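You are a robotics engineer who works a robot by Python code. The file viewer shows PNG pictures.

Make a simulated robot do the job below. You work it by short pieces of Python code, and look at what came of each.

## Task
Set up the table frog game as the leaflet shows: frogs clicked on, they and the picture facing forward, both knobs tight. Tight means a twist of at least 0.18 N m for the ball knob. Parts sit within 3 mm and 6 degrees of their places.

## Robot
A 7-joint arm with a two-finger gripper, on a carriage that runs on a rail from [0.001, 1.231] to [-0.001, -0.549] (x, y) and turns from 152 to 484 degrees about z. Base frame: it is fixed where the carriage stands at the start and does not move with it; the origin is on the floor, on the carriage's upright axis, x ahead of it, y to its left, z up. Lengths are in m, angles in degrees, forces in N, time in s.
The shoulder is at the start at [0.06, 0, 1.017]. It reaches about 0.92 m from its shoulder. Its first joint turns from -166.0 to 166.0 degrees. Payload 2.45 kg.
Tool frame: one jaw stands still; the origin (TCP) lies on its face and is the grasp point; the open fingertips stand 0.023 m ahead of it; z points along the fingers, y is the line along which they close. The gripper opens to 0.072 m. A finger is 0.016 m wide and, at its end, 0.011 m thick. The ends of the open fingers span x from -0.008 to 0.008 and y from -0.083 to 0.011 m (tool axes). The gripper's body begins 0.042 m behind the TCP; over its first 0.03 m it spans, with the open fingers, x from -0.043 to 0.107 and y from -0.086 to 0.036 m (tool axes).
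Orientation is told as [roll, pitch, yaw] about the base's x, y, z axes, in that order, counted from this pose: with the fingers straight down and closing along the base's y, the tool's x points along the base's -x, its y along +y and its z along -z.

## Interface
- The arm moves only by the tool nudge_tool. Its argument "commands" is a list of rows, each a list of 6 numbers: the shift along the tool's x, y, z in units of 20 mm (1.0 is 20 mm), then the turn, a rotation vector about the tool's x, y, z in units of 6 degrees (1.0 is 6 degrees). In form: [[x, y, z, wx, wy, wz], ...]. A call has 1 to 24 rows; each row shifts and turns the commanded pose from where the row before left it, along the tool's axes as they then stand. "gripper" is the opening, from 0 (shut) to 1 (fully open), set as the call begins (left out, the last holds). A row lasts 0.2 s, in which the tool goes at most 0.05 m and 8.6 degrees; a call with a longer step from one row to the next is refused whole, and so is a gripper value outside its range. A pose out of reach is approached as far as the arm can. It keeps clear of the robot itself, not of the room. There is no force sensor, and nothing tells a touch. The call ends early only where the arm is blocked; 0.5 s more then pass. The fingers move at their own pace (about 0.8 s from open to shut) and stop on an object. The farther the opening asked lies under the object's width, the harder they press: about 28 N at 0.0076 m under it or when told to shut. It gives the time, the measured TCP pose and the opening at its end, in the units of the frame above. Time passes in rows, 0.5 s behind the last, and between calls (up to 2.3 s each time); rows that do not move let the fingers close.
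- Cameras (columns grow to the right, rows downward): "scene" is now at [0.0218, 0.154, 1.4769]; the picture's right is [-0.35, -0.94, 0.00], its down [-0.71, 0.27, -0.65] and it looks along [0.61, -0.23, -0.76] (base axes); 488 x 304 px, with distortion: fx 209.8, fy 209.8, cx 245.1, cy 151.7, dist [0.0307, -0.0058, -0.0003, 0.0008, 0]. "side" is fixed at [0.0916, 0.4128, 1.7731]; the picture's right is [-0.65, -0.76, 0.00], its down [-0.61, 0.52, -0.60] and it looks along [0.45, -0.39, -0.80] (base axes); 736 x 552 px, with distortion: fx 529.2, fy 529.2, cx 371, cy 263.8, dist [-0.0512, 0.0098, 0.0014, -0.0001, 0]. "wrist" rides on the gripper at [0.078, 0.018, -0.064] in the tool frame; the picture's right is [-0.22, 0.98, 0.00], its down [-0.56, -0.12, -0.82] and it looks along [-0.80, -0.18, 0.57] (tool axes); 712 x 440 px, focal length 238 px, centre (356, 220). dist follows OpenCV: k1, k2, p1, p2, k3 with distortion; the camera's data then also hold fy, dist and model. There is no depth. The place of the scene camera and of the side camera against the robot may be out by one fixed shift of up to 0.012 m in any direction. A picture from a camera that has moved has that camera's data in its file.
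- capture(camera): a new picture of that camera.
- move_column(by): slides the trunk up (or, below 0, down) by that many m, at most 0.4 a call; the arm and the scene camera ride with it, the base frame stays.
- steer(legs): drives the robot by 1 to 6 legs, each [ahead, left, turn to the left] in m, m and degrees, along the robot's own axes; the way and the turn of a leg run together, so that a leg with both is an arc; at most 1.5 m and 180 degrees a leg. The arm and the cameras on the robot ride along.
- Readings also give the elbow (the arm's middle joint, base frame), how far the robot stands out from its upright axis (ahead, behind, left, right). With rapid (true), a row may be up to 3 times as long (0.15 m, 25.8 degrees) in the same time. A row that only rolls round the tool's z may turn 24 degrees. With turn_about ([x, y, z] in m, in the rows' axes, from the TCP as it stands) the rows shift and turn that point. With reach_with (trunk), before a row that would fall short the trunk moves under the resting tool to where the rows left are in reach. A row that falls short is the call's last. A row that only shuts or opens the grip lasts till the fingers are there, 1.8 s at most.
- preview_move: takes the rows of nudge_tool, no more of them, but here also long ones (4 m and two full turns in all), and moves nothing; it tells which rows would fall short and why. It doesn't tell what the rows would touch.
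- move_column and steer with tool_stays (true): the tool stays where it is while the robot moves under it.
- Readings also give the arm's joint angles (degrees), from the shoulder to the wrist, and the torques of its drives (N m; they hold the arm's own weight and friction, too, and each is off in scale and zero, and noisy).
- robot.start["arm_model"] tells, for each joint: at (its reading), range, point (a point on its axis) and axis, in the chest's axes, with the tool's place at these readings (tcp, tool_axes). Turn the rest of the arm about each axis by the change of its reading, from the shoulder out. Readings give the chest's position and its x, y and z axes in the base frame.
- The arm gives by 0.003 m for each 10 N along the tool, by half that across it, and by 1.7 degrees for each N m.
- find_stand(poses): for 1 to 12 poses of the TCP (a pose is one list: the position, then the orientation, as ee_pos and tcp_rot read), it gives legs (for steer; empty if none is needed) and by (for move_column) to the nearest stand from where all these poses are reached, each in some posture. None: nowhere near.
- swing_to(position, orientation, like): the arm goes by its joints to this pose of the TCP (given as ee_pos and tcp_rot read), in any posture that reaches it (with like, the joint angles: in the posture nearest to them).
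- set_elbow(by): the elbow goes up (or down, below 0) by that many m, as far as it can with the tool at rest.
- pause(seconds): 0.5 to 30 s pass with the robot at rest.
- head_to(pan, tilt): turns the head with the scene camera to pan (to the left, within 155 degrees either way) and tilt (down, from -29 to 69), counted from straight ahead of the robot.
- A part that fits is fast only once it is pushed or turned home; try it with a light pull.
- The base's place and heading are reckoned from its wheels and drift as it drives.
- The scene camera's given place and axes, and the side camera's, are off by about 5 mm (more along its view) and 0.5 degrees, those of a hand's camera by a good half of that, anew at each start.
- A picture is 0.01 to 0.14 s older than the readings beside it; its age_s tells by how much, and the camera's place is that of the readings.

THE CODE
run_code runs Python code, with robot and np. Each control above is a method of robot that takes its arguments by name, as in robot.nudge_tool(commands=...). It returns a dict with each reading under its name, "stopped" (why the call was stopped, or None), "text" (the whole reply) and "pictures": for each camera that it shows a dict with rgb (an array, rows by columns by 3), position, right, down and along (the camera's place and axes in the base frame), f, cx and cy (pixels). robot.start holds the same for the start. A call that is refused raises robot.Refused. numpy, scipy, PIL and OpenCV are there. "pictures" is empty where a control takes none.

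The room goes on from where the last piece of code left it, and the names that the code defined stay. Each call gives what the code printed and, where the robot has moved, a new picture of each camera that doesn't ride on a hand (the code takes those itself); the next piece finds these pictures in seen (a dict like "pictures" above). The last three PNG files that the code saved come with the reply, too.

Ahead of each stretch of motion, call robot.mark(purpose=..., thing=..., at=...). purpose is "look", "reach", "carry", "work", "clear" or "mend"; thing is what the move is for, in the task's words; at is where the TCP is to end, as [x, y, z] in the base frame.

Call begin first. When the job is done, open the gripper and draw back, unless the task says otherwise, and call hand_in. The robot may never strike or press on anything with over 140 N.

Request:
begin()

```text
The code runs in /workdir/runs/start0.
clock: 0.0
ee_pos: [0.2795, -0.2709, 1.0628]
tcp_rot: [-0.1, 0.1, -0.1]
grip_width: 0.0718
joint angles: [43.4, 4.9, -8.0, 123.9, -15.2, 60.0, -67.9]
joint torques: [-0.35, -11.07, -0.88, -7.29, -0.1, -0.15, 0.12]
elbow: [0.1095, -0.0539, 1.4202]
trunk travel left (down, up): [-0.5, 0.09]
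robot x, y, heading: [0.0005, -0.0001, -0.2]
stands out: [0.342, 0.228, 1.441, 0.759]
chest position: [-0.0005, 0.0001, 1.0173]
chest axes: [[1.0, 0.0, 0.0], [0.0, 1.0, 0.0], [0.0, 0.0, 1.0]]
head pan, tilt: [-20.5, 49.6]
at 0 s; pictures: scene, side
```

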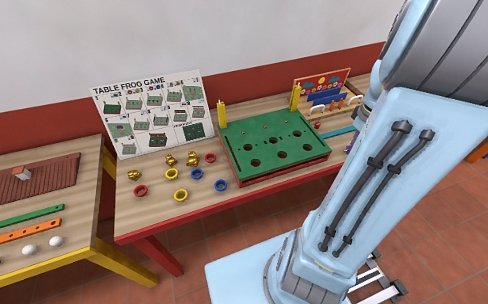

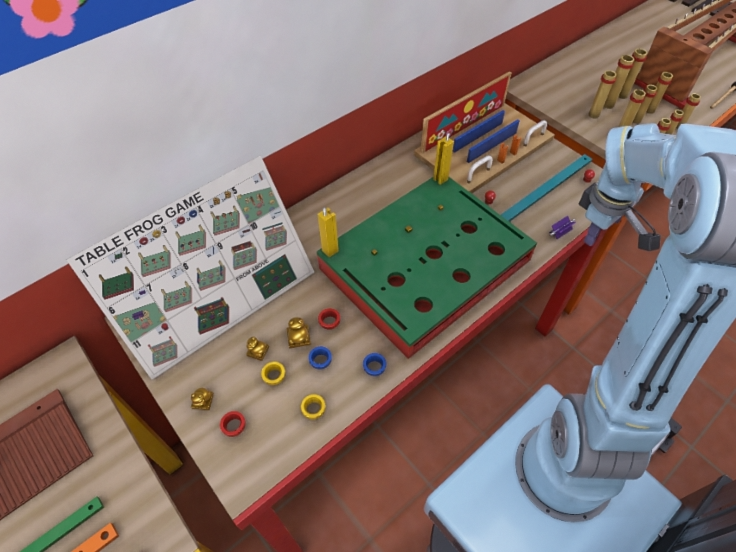

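```python
import numpy as np, cv2
from PIL import Image
print(robot.start.keys())
for k,v in robot.start.items():
    if k!='pictures': print(k,v)
for k,v in robot.start['pictures'].items():
    print(k,{a:b for a,b in v.items() if a!='rgb'})
r=robot.capture(camera='side'); print(r.keys()); print(r['text'])
side0=r['pictures']['side']
def crop(p,x0,y0,x1,y1,s,name):
    im=p['rgb'] if isinstance(p,dict) else p
    c=im[y0:y1,x0:x1]
    c=cv2.resize(c,None,fx=s,fy=s,interpolation=cv2.INTER_CUBIC)
    Image.fromarray(c).save(name)
crop(side0,60,150,320,385,5,'a.png')
crop(side0,400,60,620,260,5,'b.png')
w0=robot.capture(camera='wrist')['pictures']['wrist']
crop(w0,0,0,712,440,2,'c.png')
```

```text
dict_keys(['stopped', 'text', 'clock', 'ee_pos', 'tcp_rot', 'grip_width', 'joint angles', 'joint torques', 'elbow', 'trunk travel left (down, up)', 'robot x, y, heading', 'stands out', 'chest position', 'chest axes', 'head pan, tilt', 'pictures', 'arm_model'])
stopped None
text clock: 0.0
ee_pos: [0.2795, -0.2709, 1.0628]
tcp_rot: [-0.1, 0.1, -0.1]
grip_width: 0.0718
joint angles: [43.4, 4.9, -8.0, 123.9, -15.2, 60.0, -67.9]
joint torques: [-0.35, -11.07, -0.88, -7.29, -0.1, -0.15, 0.12]
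elbow: [0.1095, -0.0539, 1.4202]
trunk travel left (down, up): [-0.5, 0.09]
robot x, y, heading: [0.0005, -0.0001, -0.2]
stands out: [0.342, 0.228, 1.441, 0.759]
chest position: [-0.0005, 0.0001, 1.0173]
chest axes: [[1.0, 0.0, 0.0], [0.0, 1.0, 0.0], [0.0, 0.0, 1.0]]
head pan, tilt: [-20.5, 49.6]
clock 0.0
ee_pos [0.2795, -0.2709, 1.0628]
tcp_rot [-0.1, 0.1, -0.1]
grip_width 0.0718
joint angles [43.4, 4.9, -8.0, 123.9, -15.2, 60.0, -67.9]
joint torques [-0.35, -11.07, -0.88, -7.29, -0.1, -0.15, 0.12]
elbow [0.1095, -0.0539, 1.4202]
trunk travel left (down, up) [-0.5, 0.09]
robot x, y, heading [0.0005, -0.0001, -0.2]
stands out [0.342, 0.228, 1.441, 0.759]
chest position [-0.0005, 0.0001, 1.0173]
chest axes [[1.0, 0.0, 0.0], [0.0, 1.0, 0.0], [0.0, 0.0, 1.0]]
head pan, tilt [-20.5, 49.6]
arm_model {'at': [43.37, 4.89, -7.97, 123.88, -15.23, 59.97, -67.94], 'range': [[-164.0, 164.0], [-84.0, 118.0], [-147.0, 147.0], [2.0, 147.0], [-164.0, 164.0], [-164.0, 164.0], [-172.0, 172.0]], 'point': [[0.06, 0.0, -0.1684], [0.06, 0.0, 0.0], [0.0675, -0.0071, 0.1213], [0.109, -0.0535, 0.4012], [0.1742, -0.1357, 0.3662], [0.2804, -0.2709, 0.2283], [0.2804, -0.2709, 0.1583]], 'axis': [[0.0, 0.0, -1.0], [0.6867, 0.727, 0.0], [0.062, -0.0585, 0.9964], [0.7805, 0.6251, -0.0118], [0.4819, -0.6136, -0.6255], [0.8026, 0.3251, -0.5002], [0.0, 0.0, -1.0]], 'slides': [False, False, False, False, False, False, False], 'tcp': [0.2804, -0.2709, 0.0467], 'tool_axes': [[-1.0, 0.0001, 0.0], [0.0001, 1.0, 0.0], [0.0, 0.0, -1.0]]}
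scene {'position': array([0.0218, 0.154 , 1.4769]), 'right': array([-0.3499, -0.9368,  0.    ]), 'down': array([-0.7138,  0.2666, -0.6476]), 'along': array([ 0.6066, -0.2266, -0.762 ]), 'f': 209.8, 'cx': 245.1, 'cy': 151.7, 'fy': 209.8, 'dist': array([ 0.0307, -0.0058, -0.0003,  0.0008,  0.    ]), 'model': 'radial', 'age_s': 0.034}
wrist {'position': array([ 0.2013, -0.2534,  1.1283]), 'right': array([0.2196, 0.9756, 0.0017]), 'down': array([ 0.5592, -0.1272,  0.8193]), 'along': array([ 0.7995, -0.1789, -0.5734]), 'f': 238.2, 'cx': 356.0, 'cy': 220.0, 'age_s': 0.023}
side {'position': array([0.0916, 0.4128, 1.7731]), 'right': array([-0.6495, -0.7604,  0.    ]), 'down': array([-0.6095,  0.5206, -0.5979]), 'along': array([ 0.4546, -0.3883, -0.8016]), 'f': 529.2, 'cx': 371.0, 'cy': 263.8, 'fy': 529.2, 'dist': array([-0.0512,  0.0098,  0.0014, -0.0001,  0.    ]), 'model': 'radial', 'age_s': 0.077}
dict_keys(['stopped', 'text', 'taken', 'pictures'])
taken
at 0 s; pictures: a.png, b.png, c.png
```

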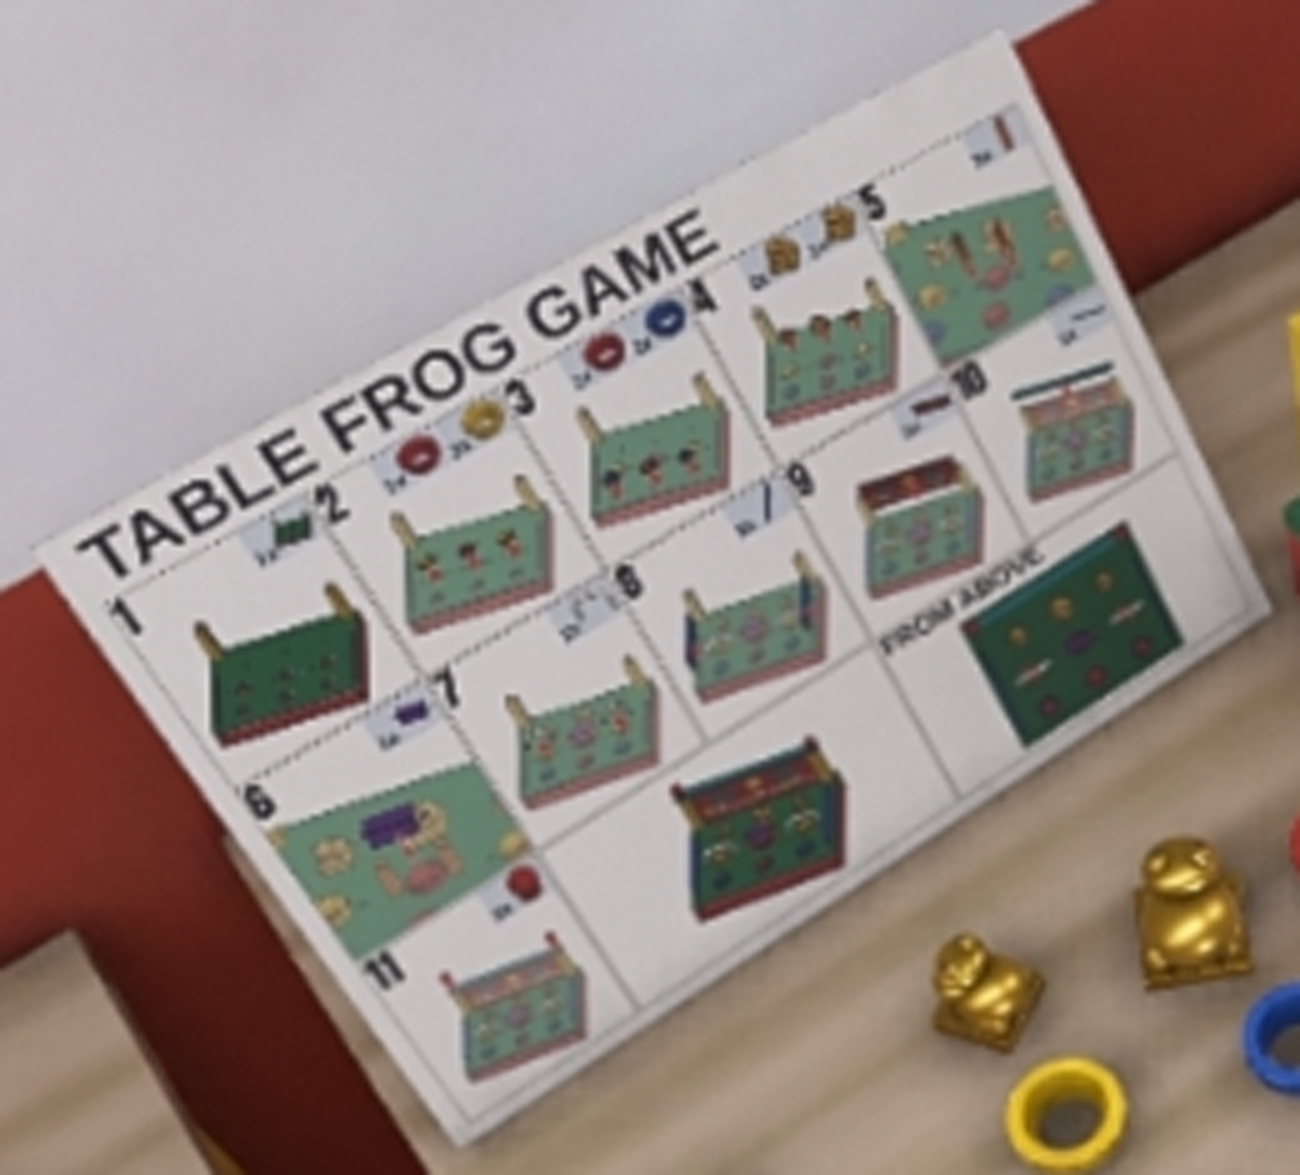

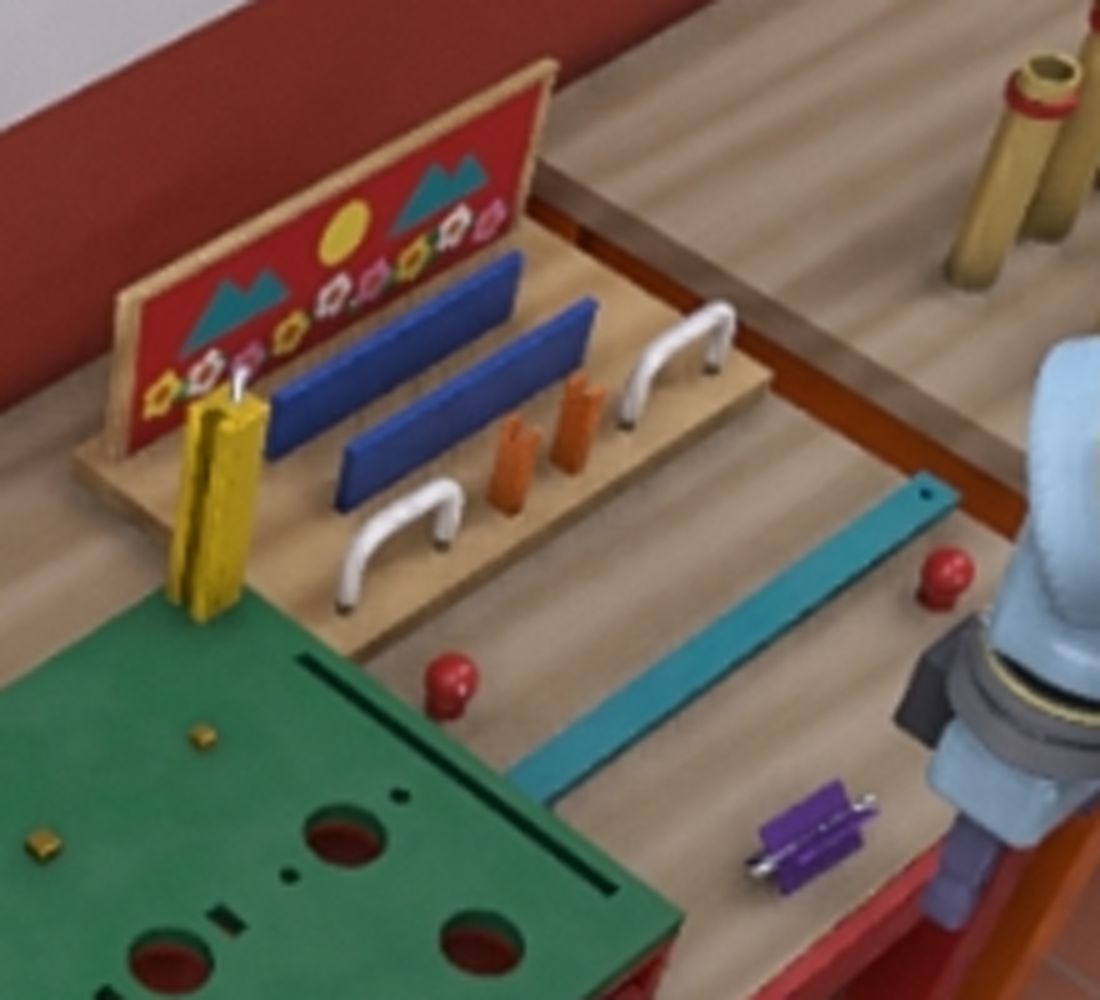

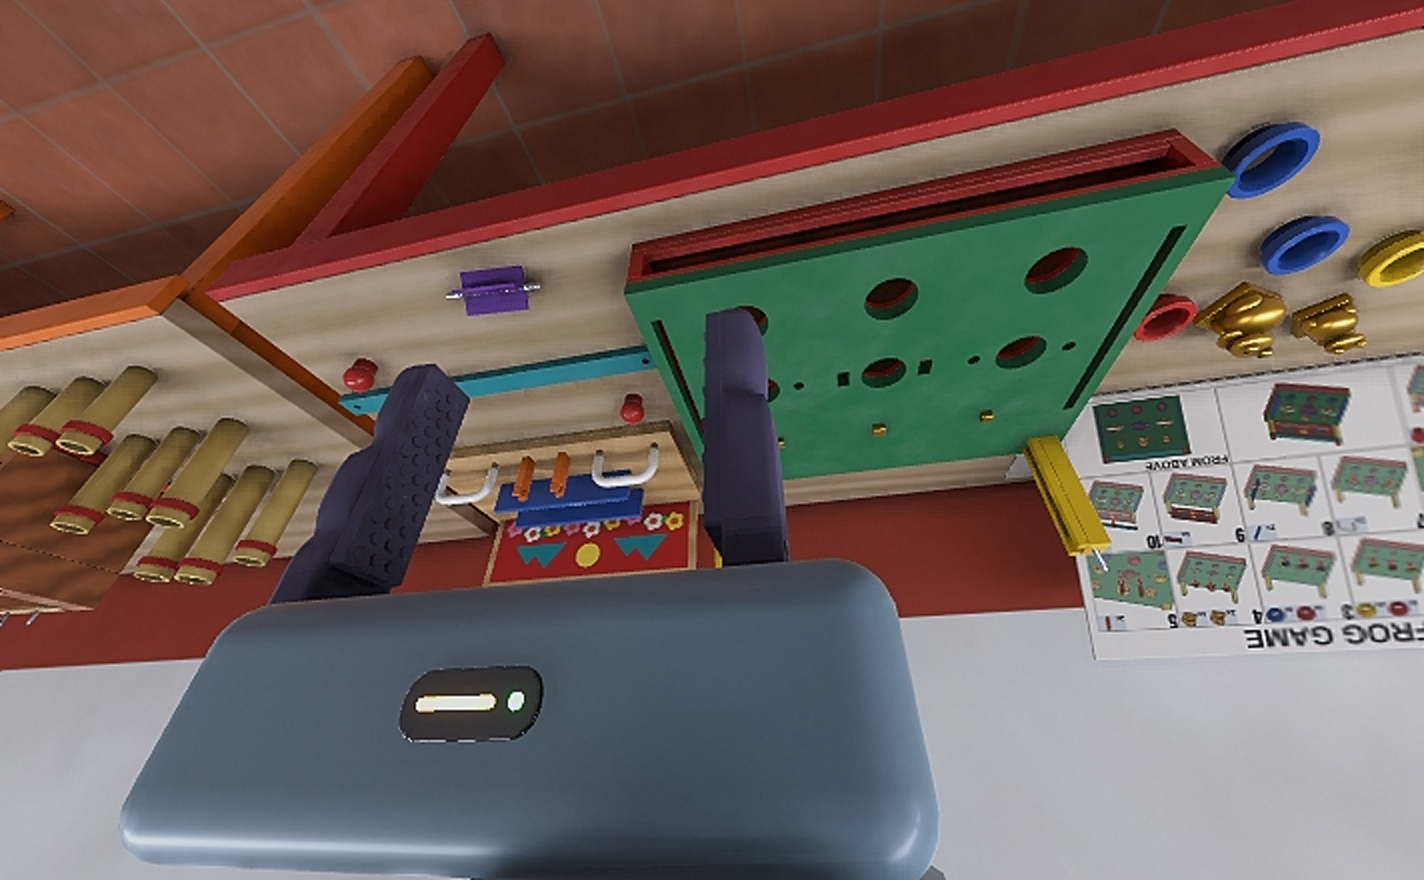

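```python
from scipy.spatial.transform import Rotation as Rot
def avgcap(cam,n=8):
    ps=[robot.capture(camera=cam)['pictures'][cam] for _ in range(n)]
    p=dict(ps[-1]); p['rgb']=np.clip(np.mean([q['rgb'].astype(float) for q in ps],0)+.5,0,255).astype(np.uint8)
    return p
import time
t=time.time()
S0=avgcap('side',8); C0=avgcap('scene',8); W0=avgcap('wrist',8)
print(time.time()-t)
def camR(p): return np.array([p['right'],p['down'],p['along']],float)
def Kof(p): return np.array([[p['f'],0,p['cx']],[0,p.get('fy',p['f']),p['cy']],[0,0,1.]])
def dof(p): return np.array(p.get('dist',np.zeros(5)),float)
def ray(p,uv):
    n=cv2.undistortPoints(np.array(uv,float).reshape(-1,1,2),Kof(p),dof(p)).reshape(-1,2)
    d=np.c_[n,np.ones(len(n))]@camR(p)
    d/=np.linalg.norm(d,axis=1)[:,None]
    return d if np.ndim(uv)>1 else d[0]
def proj(p,X):
    X1=np.atleast_2d(X)
    c=(X1-np.array(p['position']))@camR(p).T
    uv,_=cv2.projectPoints(c.reshape(-1,1,3),np.zeros(3),np.zeros(3),Kof(p),dof(p))
    uv=uv.reshape(-1,2)
    return uv if np.ndim(X)>1 else uv[0]
def onz(p,uv,z):
    d=ray(p,uv); o=np.array(p['position'])
    if d.ndim==1: return o+d*(z-o[2])/d[2]
    return o+d*((z-o[2])/d[:,2])[:,None]
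def tri(obs):
    A=np.zeros((3,3));b=np.zeros(3)
    for p,uv in obs:
        d=ray(p,uv);M=np.eye(3)-np.outer(d,d);A+=M;b+=M@np.array(p['position'])
    X=np.linalg.solve(A,b)
    return X,[np.round(proj(p,X)-uv,1) for p,uv in obs]
def zoom(p,x0,y0,x1,y1,s,name,grid=10,pts=None,rot=False):
    im=p['rgb'] if isinstance(p,dict) else p
    x0=max(int(x0),0);y0=max(int(y0),0);x1=int(x1);y1=int(y1)
    c=cv2.resize(im[y0:y1,x0:x1],None,fx=s,fy=s,interpolation=cv2.INTER_CUBIC).copy()
    if grid:
        for x in range((x0//grid+1)*grid,x1,grid):
            X=int((x-x0+.5)*s); cv2.line(c,(X,0),(X,8),(255,255,255),1); 
            if x%(2*grid)==0: cv2.putText(c,str(x),(X-12,20),0,.4,(255,255,255),1)
        for y in range((y0//grid+1)*grid,y1,grid):
            Y=int((y-y0+.5)*s); cv2.line(c,(0,Y),(8,Y),(255,255,255),1); 
            if y%(2*grid)==0: cv2.putText(c,str(y),(10,Y+4),0,.4,(255,255,255),1)
    if pts is not None:
        for q in np.atleast_2d(pts):
            cv2.circle(c,(int((q[0]-x0+.5)*s),int((q[1]-y0+.5)*s)),1,(0,255,255),-1)
    if rot: c=c[::-1,::-1]
    Image.fromarray(c).save(name)
    return c
# rectify leaflet from side view
src=np.float32([[66.5,259],[260.5,156],[314,272],[152.5,378.5]]); dst=np.float32([[0,0],[1500,0],[1500,1060],[0,1060]])
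H=cv2.getPerspectiveTransform(src,dst)
Image.fromarray(cv2.warpPerspective(S0['rgb'],H,(1500,1060),flags=cv2.INTER_LANCZOS4)).save('a.png')
zoom(S0,180,290,400,450,6,'b.png')
zoom(S0,300,120,560,370,5,'c.png')
```

```text
15.792007446289062
at 0 s; pictures: a.png, b.png, c.png
```

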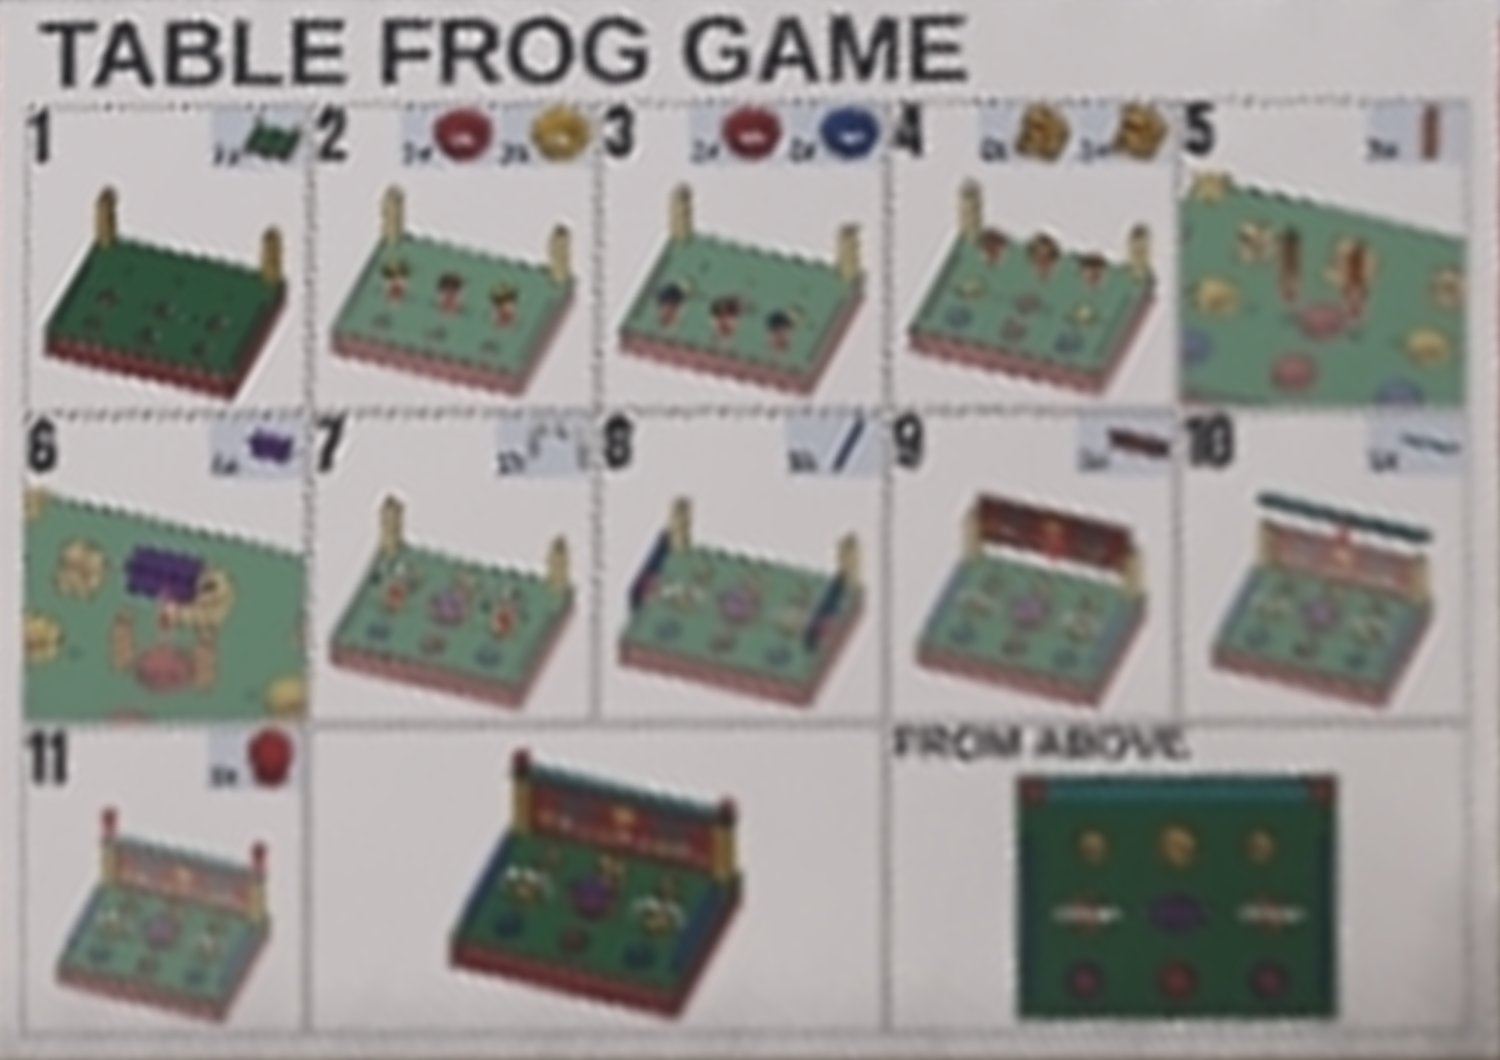

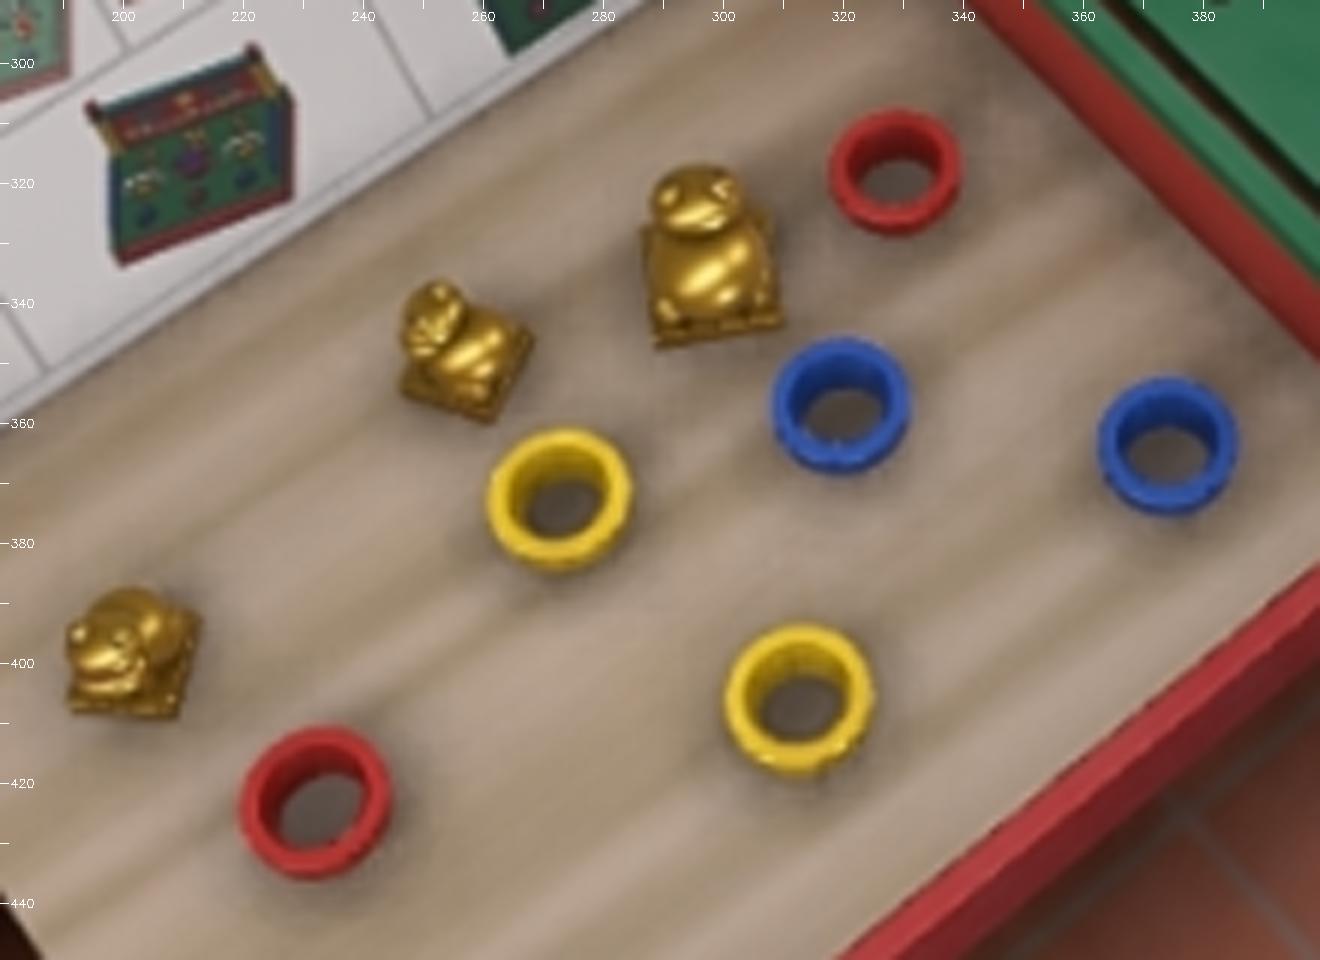

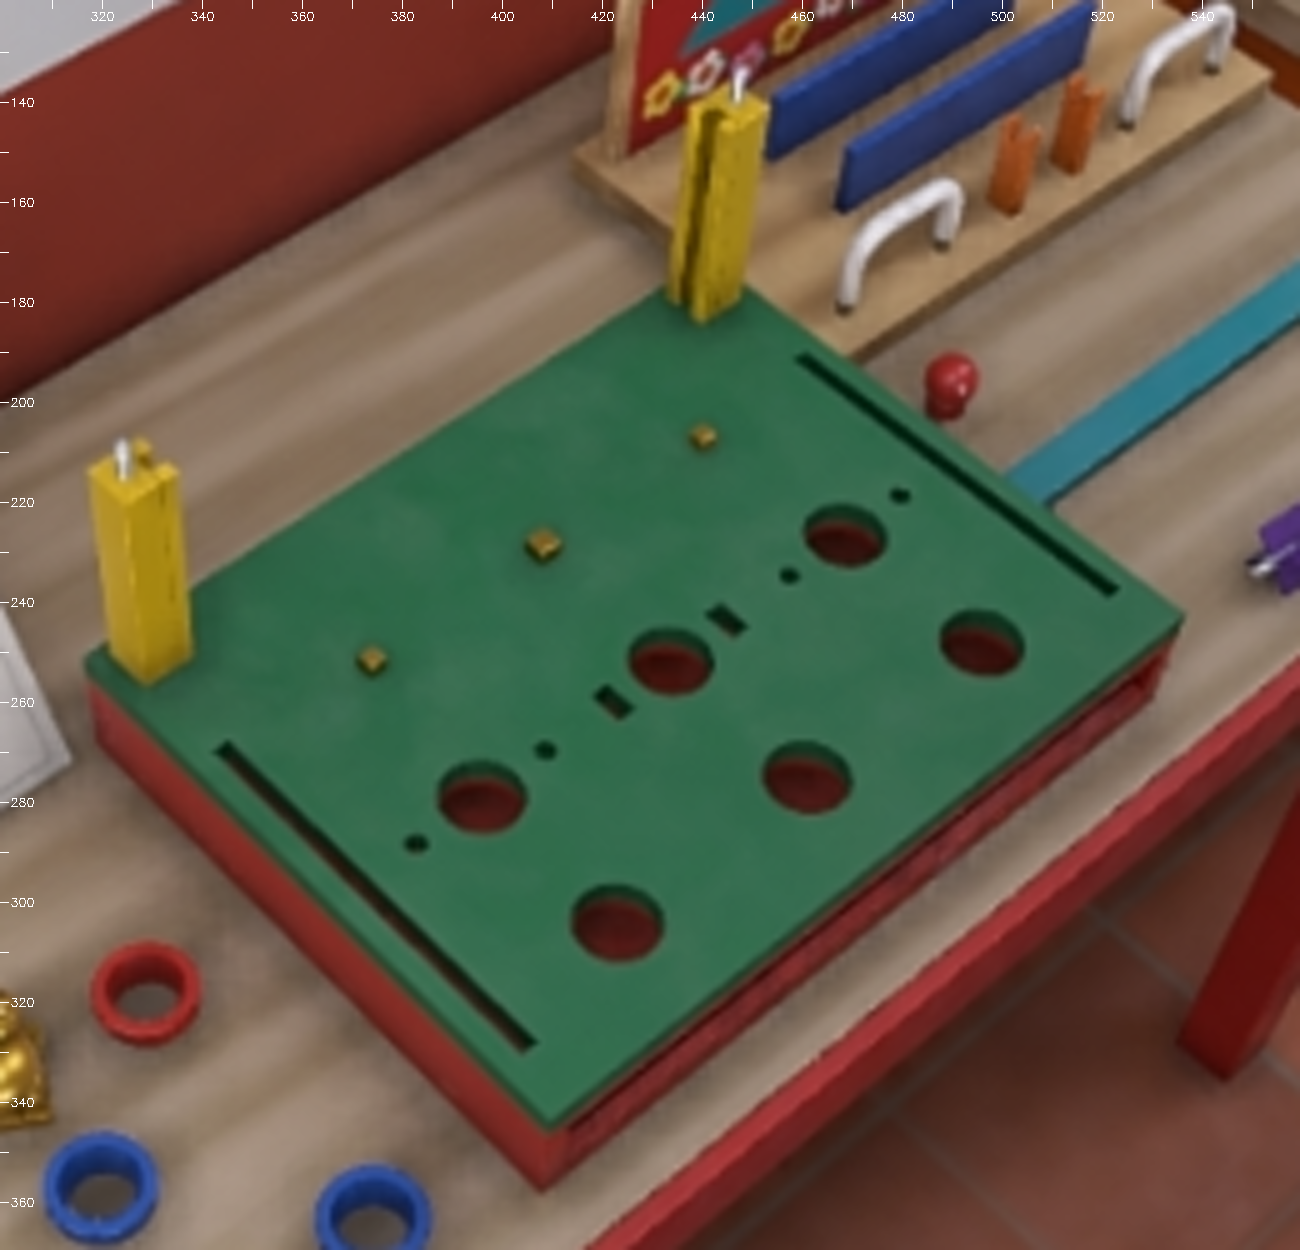

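```python
zoom(W0,300,50,712,300,4,'a.png')
zoom(W0,150,110,400,310,6,'b.png')
zoom(C0,110,60,380,215,6,'c.png')
```

```text
at 0 s; pictures: a.png, b.png, c.png
```

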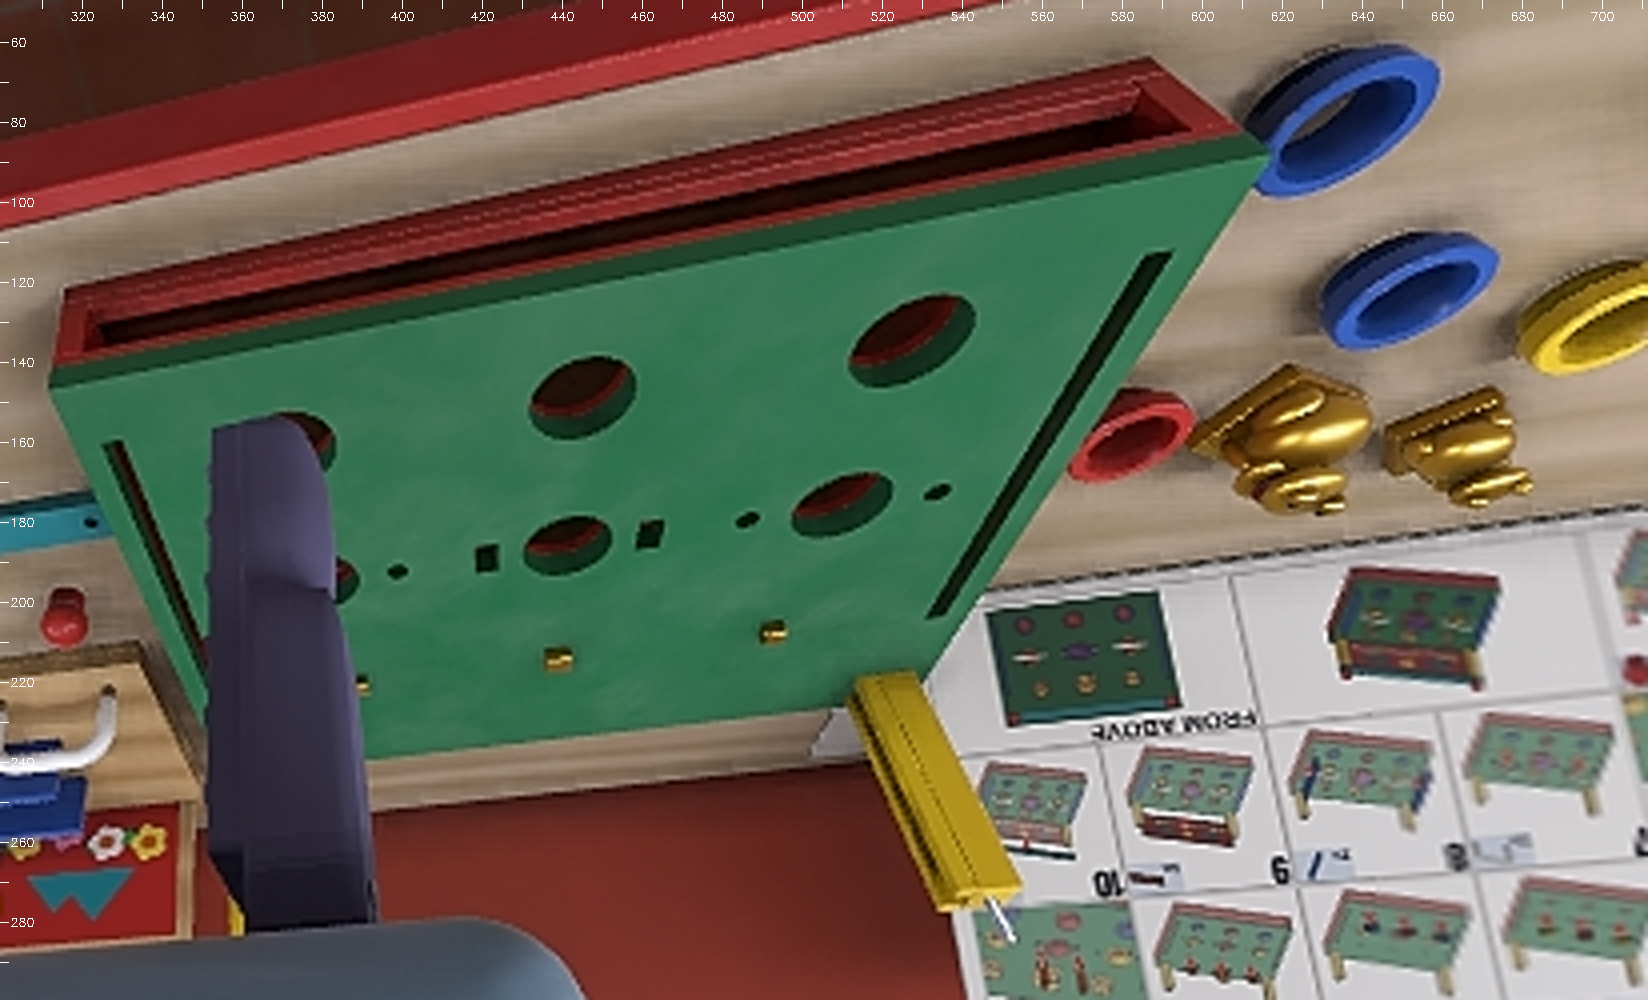

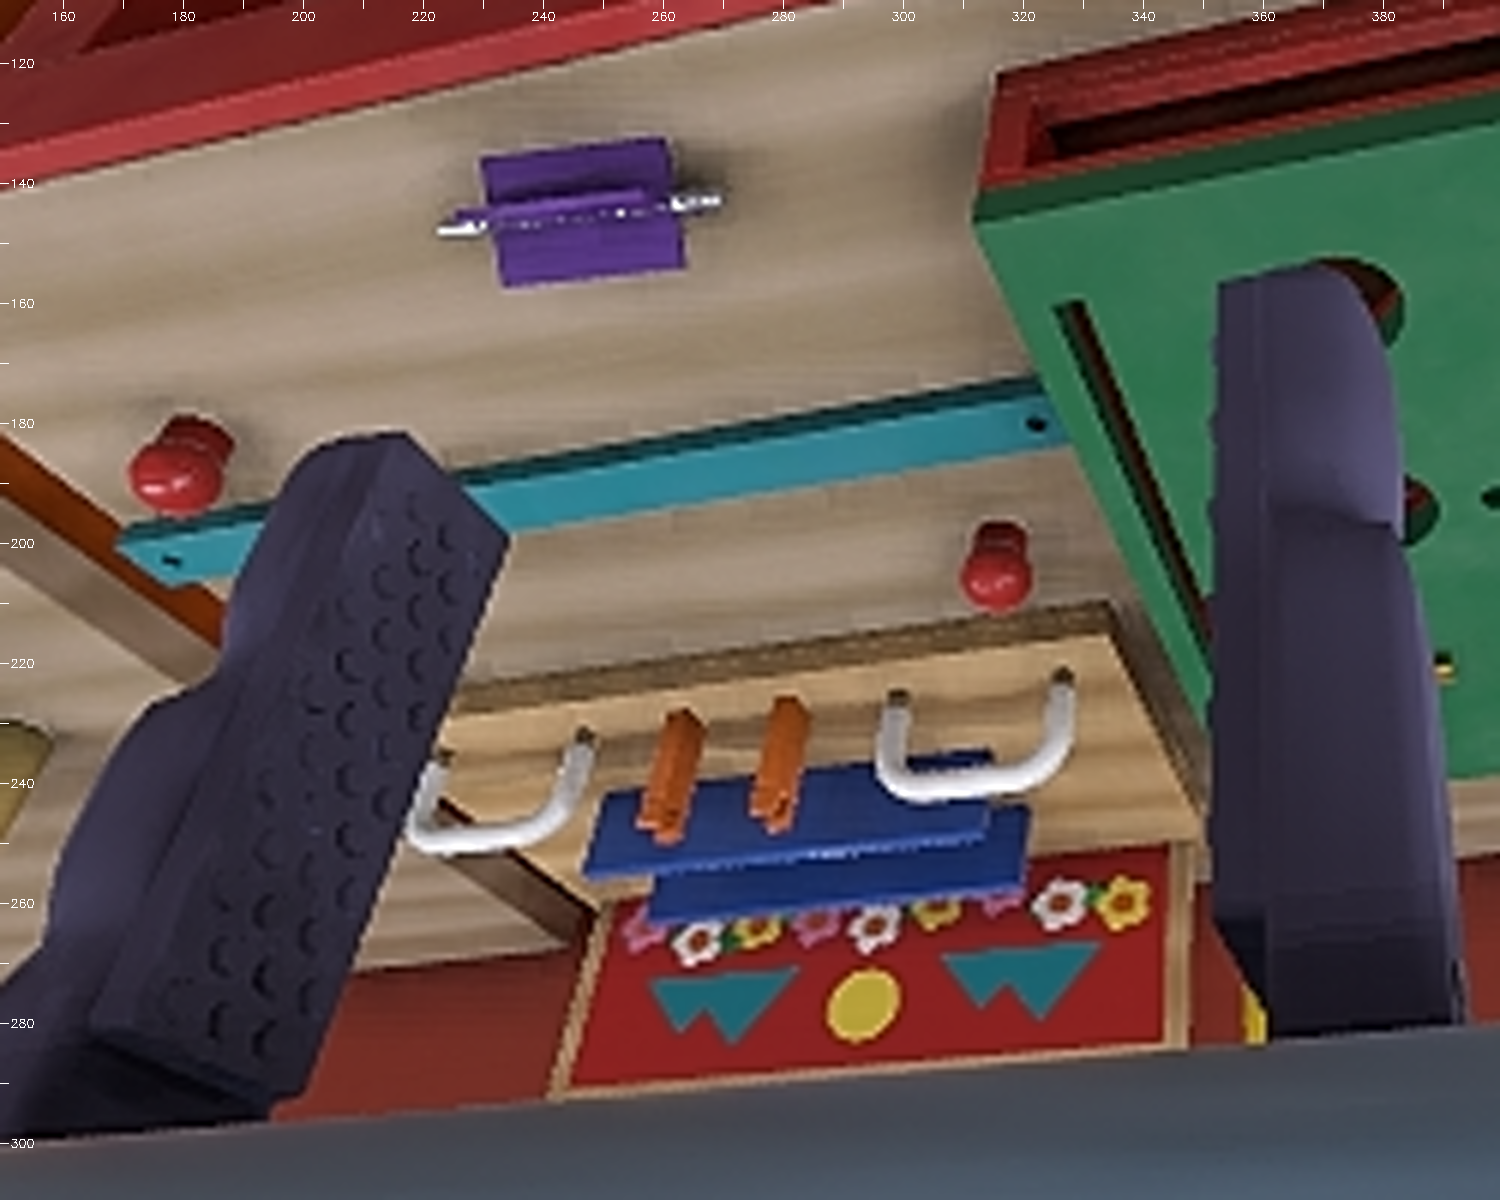

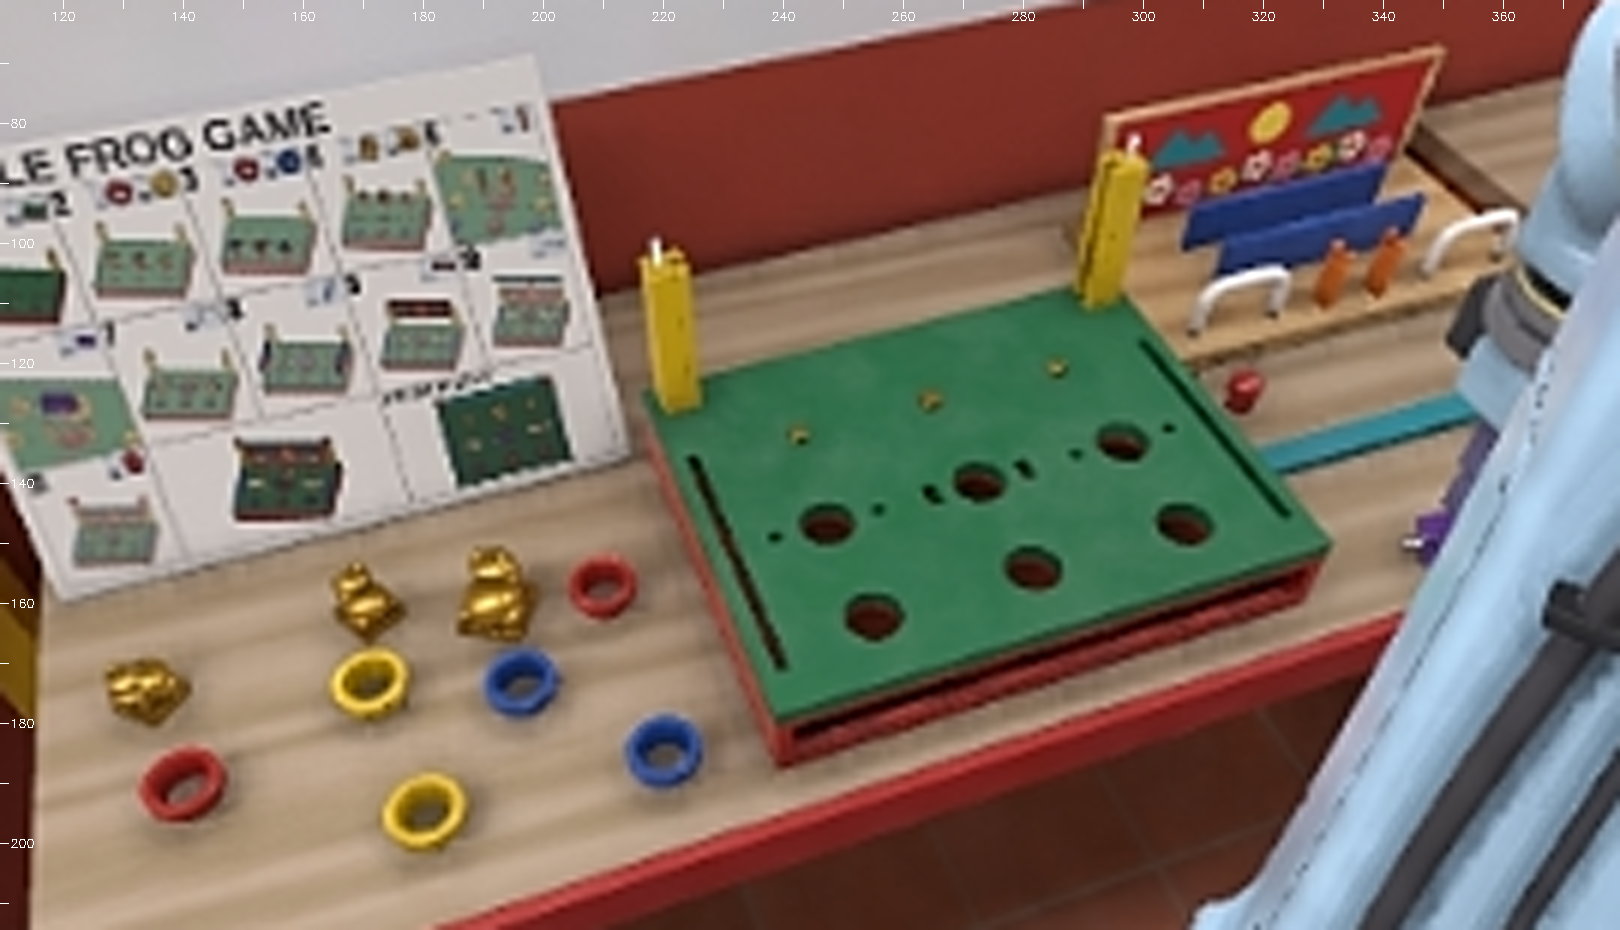

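```python
def Z(x0,y0,s): return lambda X,Y: np.array([x0+X/s-.5,y0+Y/s-.5])
zs=Z(300,120,5); zw=Z(300,50,4); zc=Z(110,60,6); zw2=Z(150,110,6); zs2=Z(180,290,6); zs3=Z(400,60,5)
obs={
'FL':[zs(617,923),zw(912,341),zc(874,616)],'FM':[zs(807,777),zw(583,397),zc(1033,568)],'FR':[zs(982,643),None,zc(1185,524)],
'ML':[zs(482,796),zw(842,505),zc(827,523)],'MM':[zs(671,661),zw(568,545),zc(980,482)],'MR':[zs(845,535),None,zc(1122,441)],
'cFL':[zs(551,1117),zw(1270,155),zc(779,714)],'cFR':[zs(1185,617),zw(49,387),zc(1333,543)],
'h1':[zs(416,843),zw(937,492),zc(775,537)],'h2':[zs(545,750),zw(747,520),zc(879,510)],'h3':[zs(790,575),zw(398,571),zc(1076,454)],'h4':[zs(900,495),None,zc(1169,428)],
's1':[zs(614,702),zw(650,534),zc(933,494)],'s2':[zs(727,621),zw(487,558),zc(1024,469)],
'p1':[zs(372,657),zw(774,635),zc(800,433)],'p2':[zs(543,541),zw(558,662),zc(931,399)],
'studL':[zs(123,441),zw(1013,941),zc(656,240)],'studR':[zs(741,68),None,zc(1135,136)],
'bFL':[zs(543,1192),zw(1151,57),zc(783,768)],
'blue1':[zs2(1168,444),zw(1345,128),zc(664,749)],'blue2':[zs2(841,404),zw(1411,297),zc(522,681)],'red1':[zs2(895,170),zw(1132,439),zc(603,584)],
'knob1':[zs3(452,678),zw2(996,575),zc(1246,386)],'knob2':[zs3(947,573),zw2(176,476),None],
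'barR':[zs3(926,493),zw2(172,560),None],
'hoopA1':[zs3(345,606),zw2(1063,678),zc(1194,332)],'hoopA2':[zs3(443,544),zw2(898,697),zc(1273,314)],'hoopB1':[zs3(627,423),zw2(585,737),zc(1427,273)],
'sun':[zs3(344,233),zw2(863,1005),zc(1271,122)],
'axL':[zs3(752,873),zw2(720,200),zc(1404,545)],'axR':[zs3(876,799),zw2(438,231),None],
}
P0={}
for k,o in obs.items():
    X,res=tri([(p,u) for p,u in zip([S0,W0,C0],o) if u is not None]); P0[k]=X
    print(k,X.round(4),res)
```

```text
FL [ 0.4711 -0.0561  0.8292] [array([0.5, 2. ]), array([-1.5,  4.5]), array([0.2, 0.5])]
FM [ 0.4722 -0.1717  0.8278] [array([0.1, 2.1]), array([-1. ,  4.4]), array([0.3, 0.5])]
FR [ 0.4769 -0.2916  0.8248] [array([-0.3,  0.7]), array([ 0.3, -0.3])]
ML [ 0.557  -0.0563  0.8287] [array([0.1, 2. ]), array([-1.3,  3.7]), array([0.1, 0.6])]
MM [ 0.5576 -0.1722  0.8272] [array([0.1, 1.9]), array([-1.1,  3.2]), array([0. , 0.4])]
MR [ 0.5608 -0.2888  0.8286] [array([-0.3,  0.6]), array([ 0.3, -0.2])]
cFL [0.4212 0.027  0.8306] [array([1., 2.]), array([-2.7,  5.9]), array([0. , 0.6])]
cFR [ 0.4246 -0.3755  0.8221] [array([-0.1,  1.7]), array([-0.5,  3.8]), array([0.2, 0.6])]
h1 [ 0.5573 -0.0185  0.8289] [array([0.2, 1.9]), array([-1.3,  3.7]), array([0.1, 0.6])]
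h2 [ 0.5578 -0.0948  0.8276] [array([0.2, 2. ]), array([-1.2,  3.2]), array([0. , 0.4])]
h3 [ 0.5592 -0.2503  0.8261] [array([-0.3,  1.8]), array([-0.9,  2.9]), array([0.2, 0.4])]
h4 [ 0.5622 -0.3291  0.8266] [array([-0.3,  0.5]), array([ 0.2, -0.2])]
s1 [ 0.5575 -0.1361  0.8279] [array([0. , 1.8]), array([-1. ,  3.2]), array([0.1, 0.5])]
s2 [ 0.5588 -0.2084  0.8263] [array([-0.3,  1.8]), array([-0.9,  2.9]), array([0.2, 0.4])]
p1 [ 0.6428 -0.067   0.8339] [array([0.2, 2.1]), array([-1.3,  3. ]), array([-0.1,  0.4])]
p2 [ 0.6449 -0.1728  0.8318] [array([-0.2,  2.1]), array([-1.1,  2.6]), array([0.1, 0.3])]
studL [0.7111 0.009  0.9752] [array([0.2, 1.8]), array([-1.5,  2.3]), array([-0.3,  0.3])]
studR [ 0.7212 -0.3598  0.9681] [array([-0.3,  0.5]), array([ 0.2, -0.2])]
bFL [0.4206 0.0262 0.7657] [array([1.2, 1.6]), array([-2.3,  6.1]), array([-0. ,  0.8])]
blue1 [0.4523 0.0944 0.7803] [array([0.7, 1.8]), array([-2.2,  5.3]), array([0.2, 0.7])]
blue2 [0.5376 0.1695 0.7787] [array([0.8, 1.6]), array([-2.3,  4.2]), array([-0.1,  0.7])]
red1 [0.5993 0.0984 0.7786] [array([0.6, 1.8]), array([-1.8,  3.9]), array([-0.1,  0.8])]
knob1 [ 0.6264 -0.4523  0.7701] [array([-0.6,  1.4]), array([-1. ,  2.2]), array([-0. ,  0.5])]
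knob2 [ 0.5149 -0.7492  0.7488] [array([-0.3,  0.3]), array([-0.5,  0.2])]
barR [ 0.566  -0.8052  0.7404] [array([-0.4,  0.3]), array([-0.6,  0.2])]
hoopA1 [ 0.6993 -0.4475  0.772 ] [array([-0.6,  1.1]), array([-0.8,  1.7]), array([0. , 0.4])]
hoopA2 [ 0.6997 -0.5271  0.7691] [array([-0.6,  1. ]), array([-0.8,  1.3]), array([0. , 0.3])]
hoopB1 [ 0.7027 -0.6905  0.7653] [array([-0.6,  0.4]), array([-0.9,  1. ]), array([-0.1,  0.5])]
sun [ 0.8629 -0.6073  0.8451] [array([-0.4,  0.5]), array([-0.6,  0.7]), array([-0.1,  0.3])]
axL [ 0.4414 -0.4714  0.7636] [array([-0.4,  1.8]), array([-0.4,  3.1]), array([0.4, 0.4])]
axR [ 0.4351 -0.5709  0.7535] [array([-0.4,  1.3]), array([-1. ,  1.4])]
at 0 s; pictures: none, as the robot has not moved
```

```python
for x in [0.74,0.77,0.79,0.81,0.83,0.86]:
    for ori in ([0,0,90],[0,0,-90]):
        try:
            r=robot.find_stand(poses=[[x,-0.58,0.87]+ori]); print(x,ori,r['text'].replace('\n',' | '))
        except Exception as e: print(x,ori,'ERR',e)
zoom(S0,405,65,565,200,9,'a.png')
zoom(C0,280,60,375,130,14,'b.png')
```

```text
0.74 [0, 0, 90] legs: [[-0.0005, -0.526, 0.0]] | by: 0.0
0.74 [0, 0, -90] legs: [[-0.0005, -0.526, 0.0]] | by: 0.0
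0.77 [0, 0, 90] legs: None | by: None
0.77 [0, 0, -90] legs: None | by: None
0.79 [0, 0, 90] legs: None | by: None
0.79 [0, 0, -90] legs: None | by: None
0.81 [0, 0, 90] legs: None | by: None
0.81 [0, 0, -90] legs: None | by: None
0.83 [0, 0, 90] legs: None | by: None
0.83 [0, 0, -90] legs: None | by: None
0.86 [0, 0, 90] legs: None | by: None
0.86 [0, 0, -90] legs: None | by: None
at 0 s; pictures: scene, side, a.png, b.png
```

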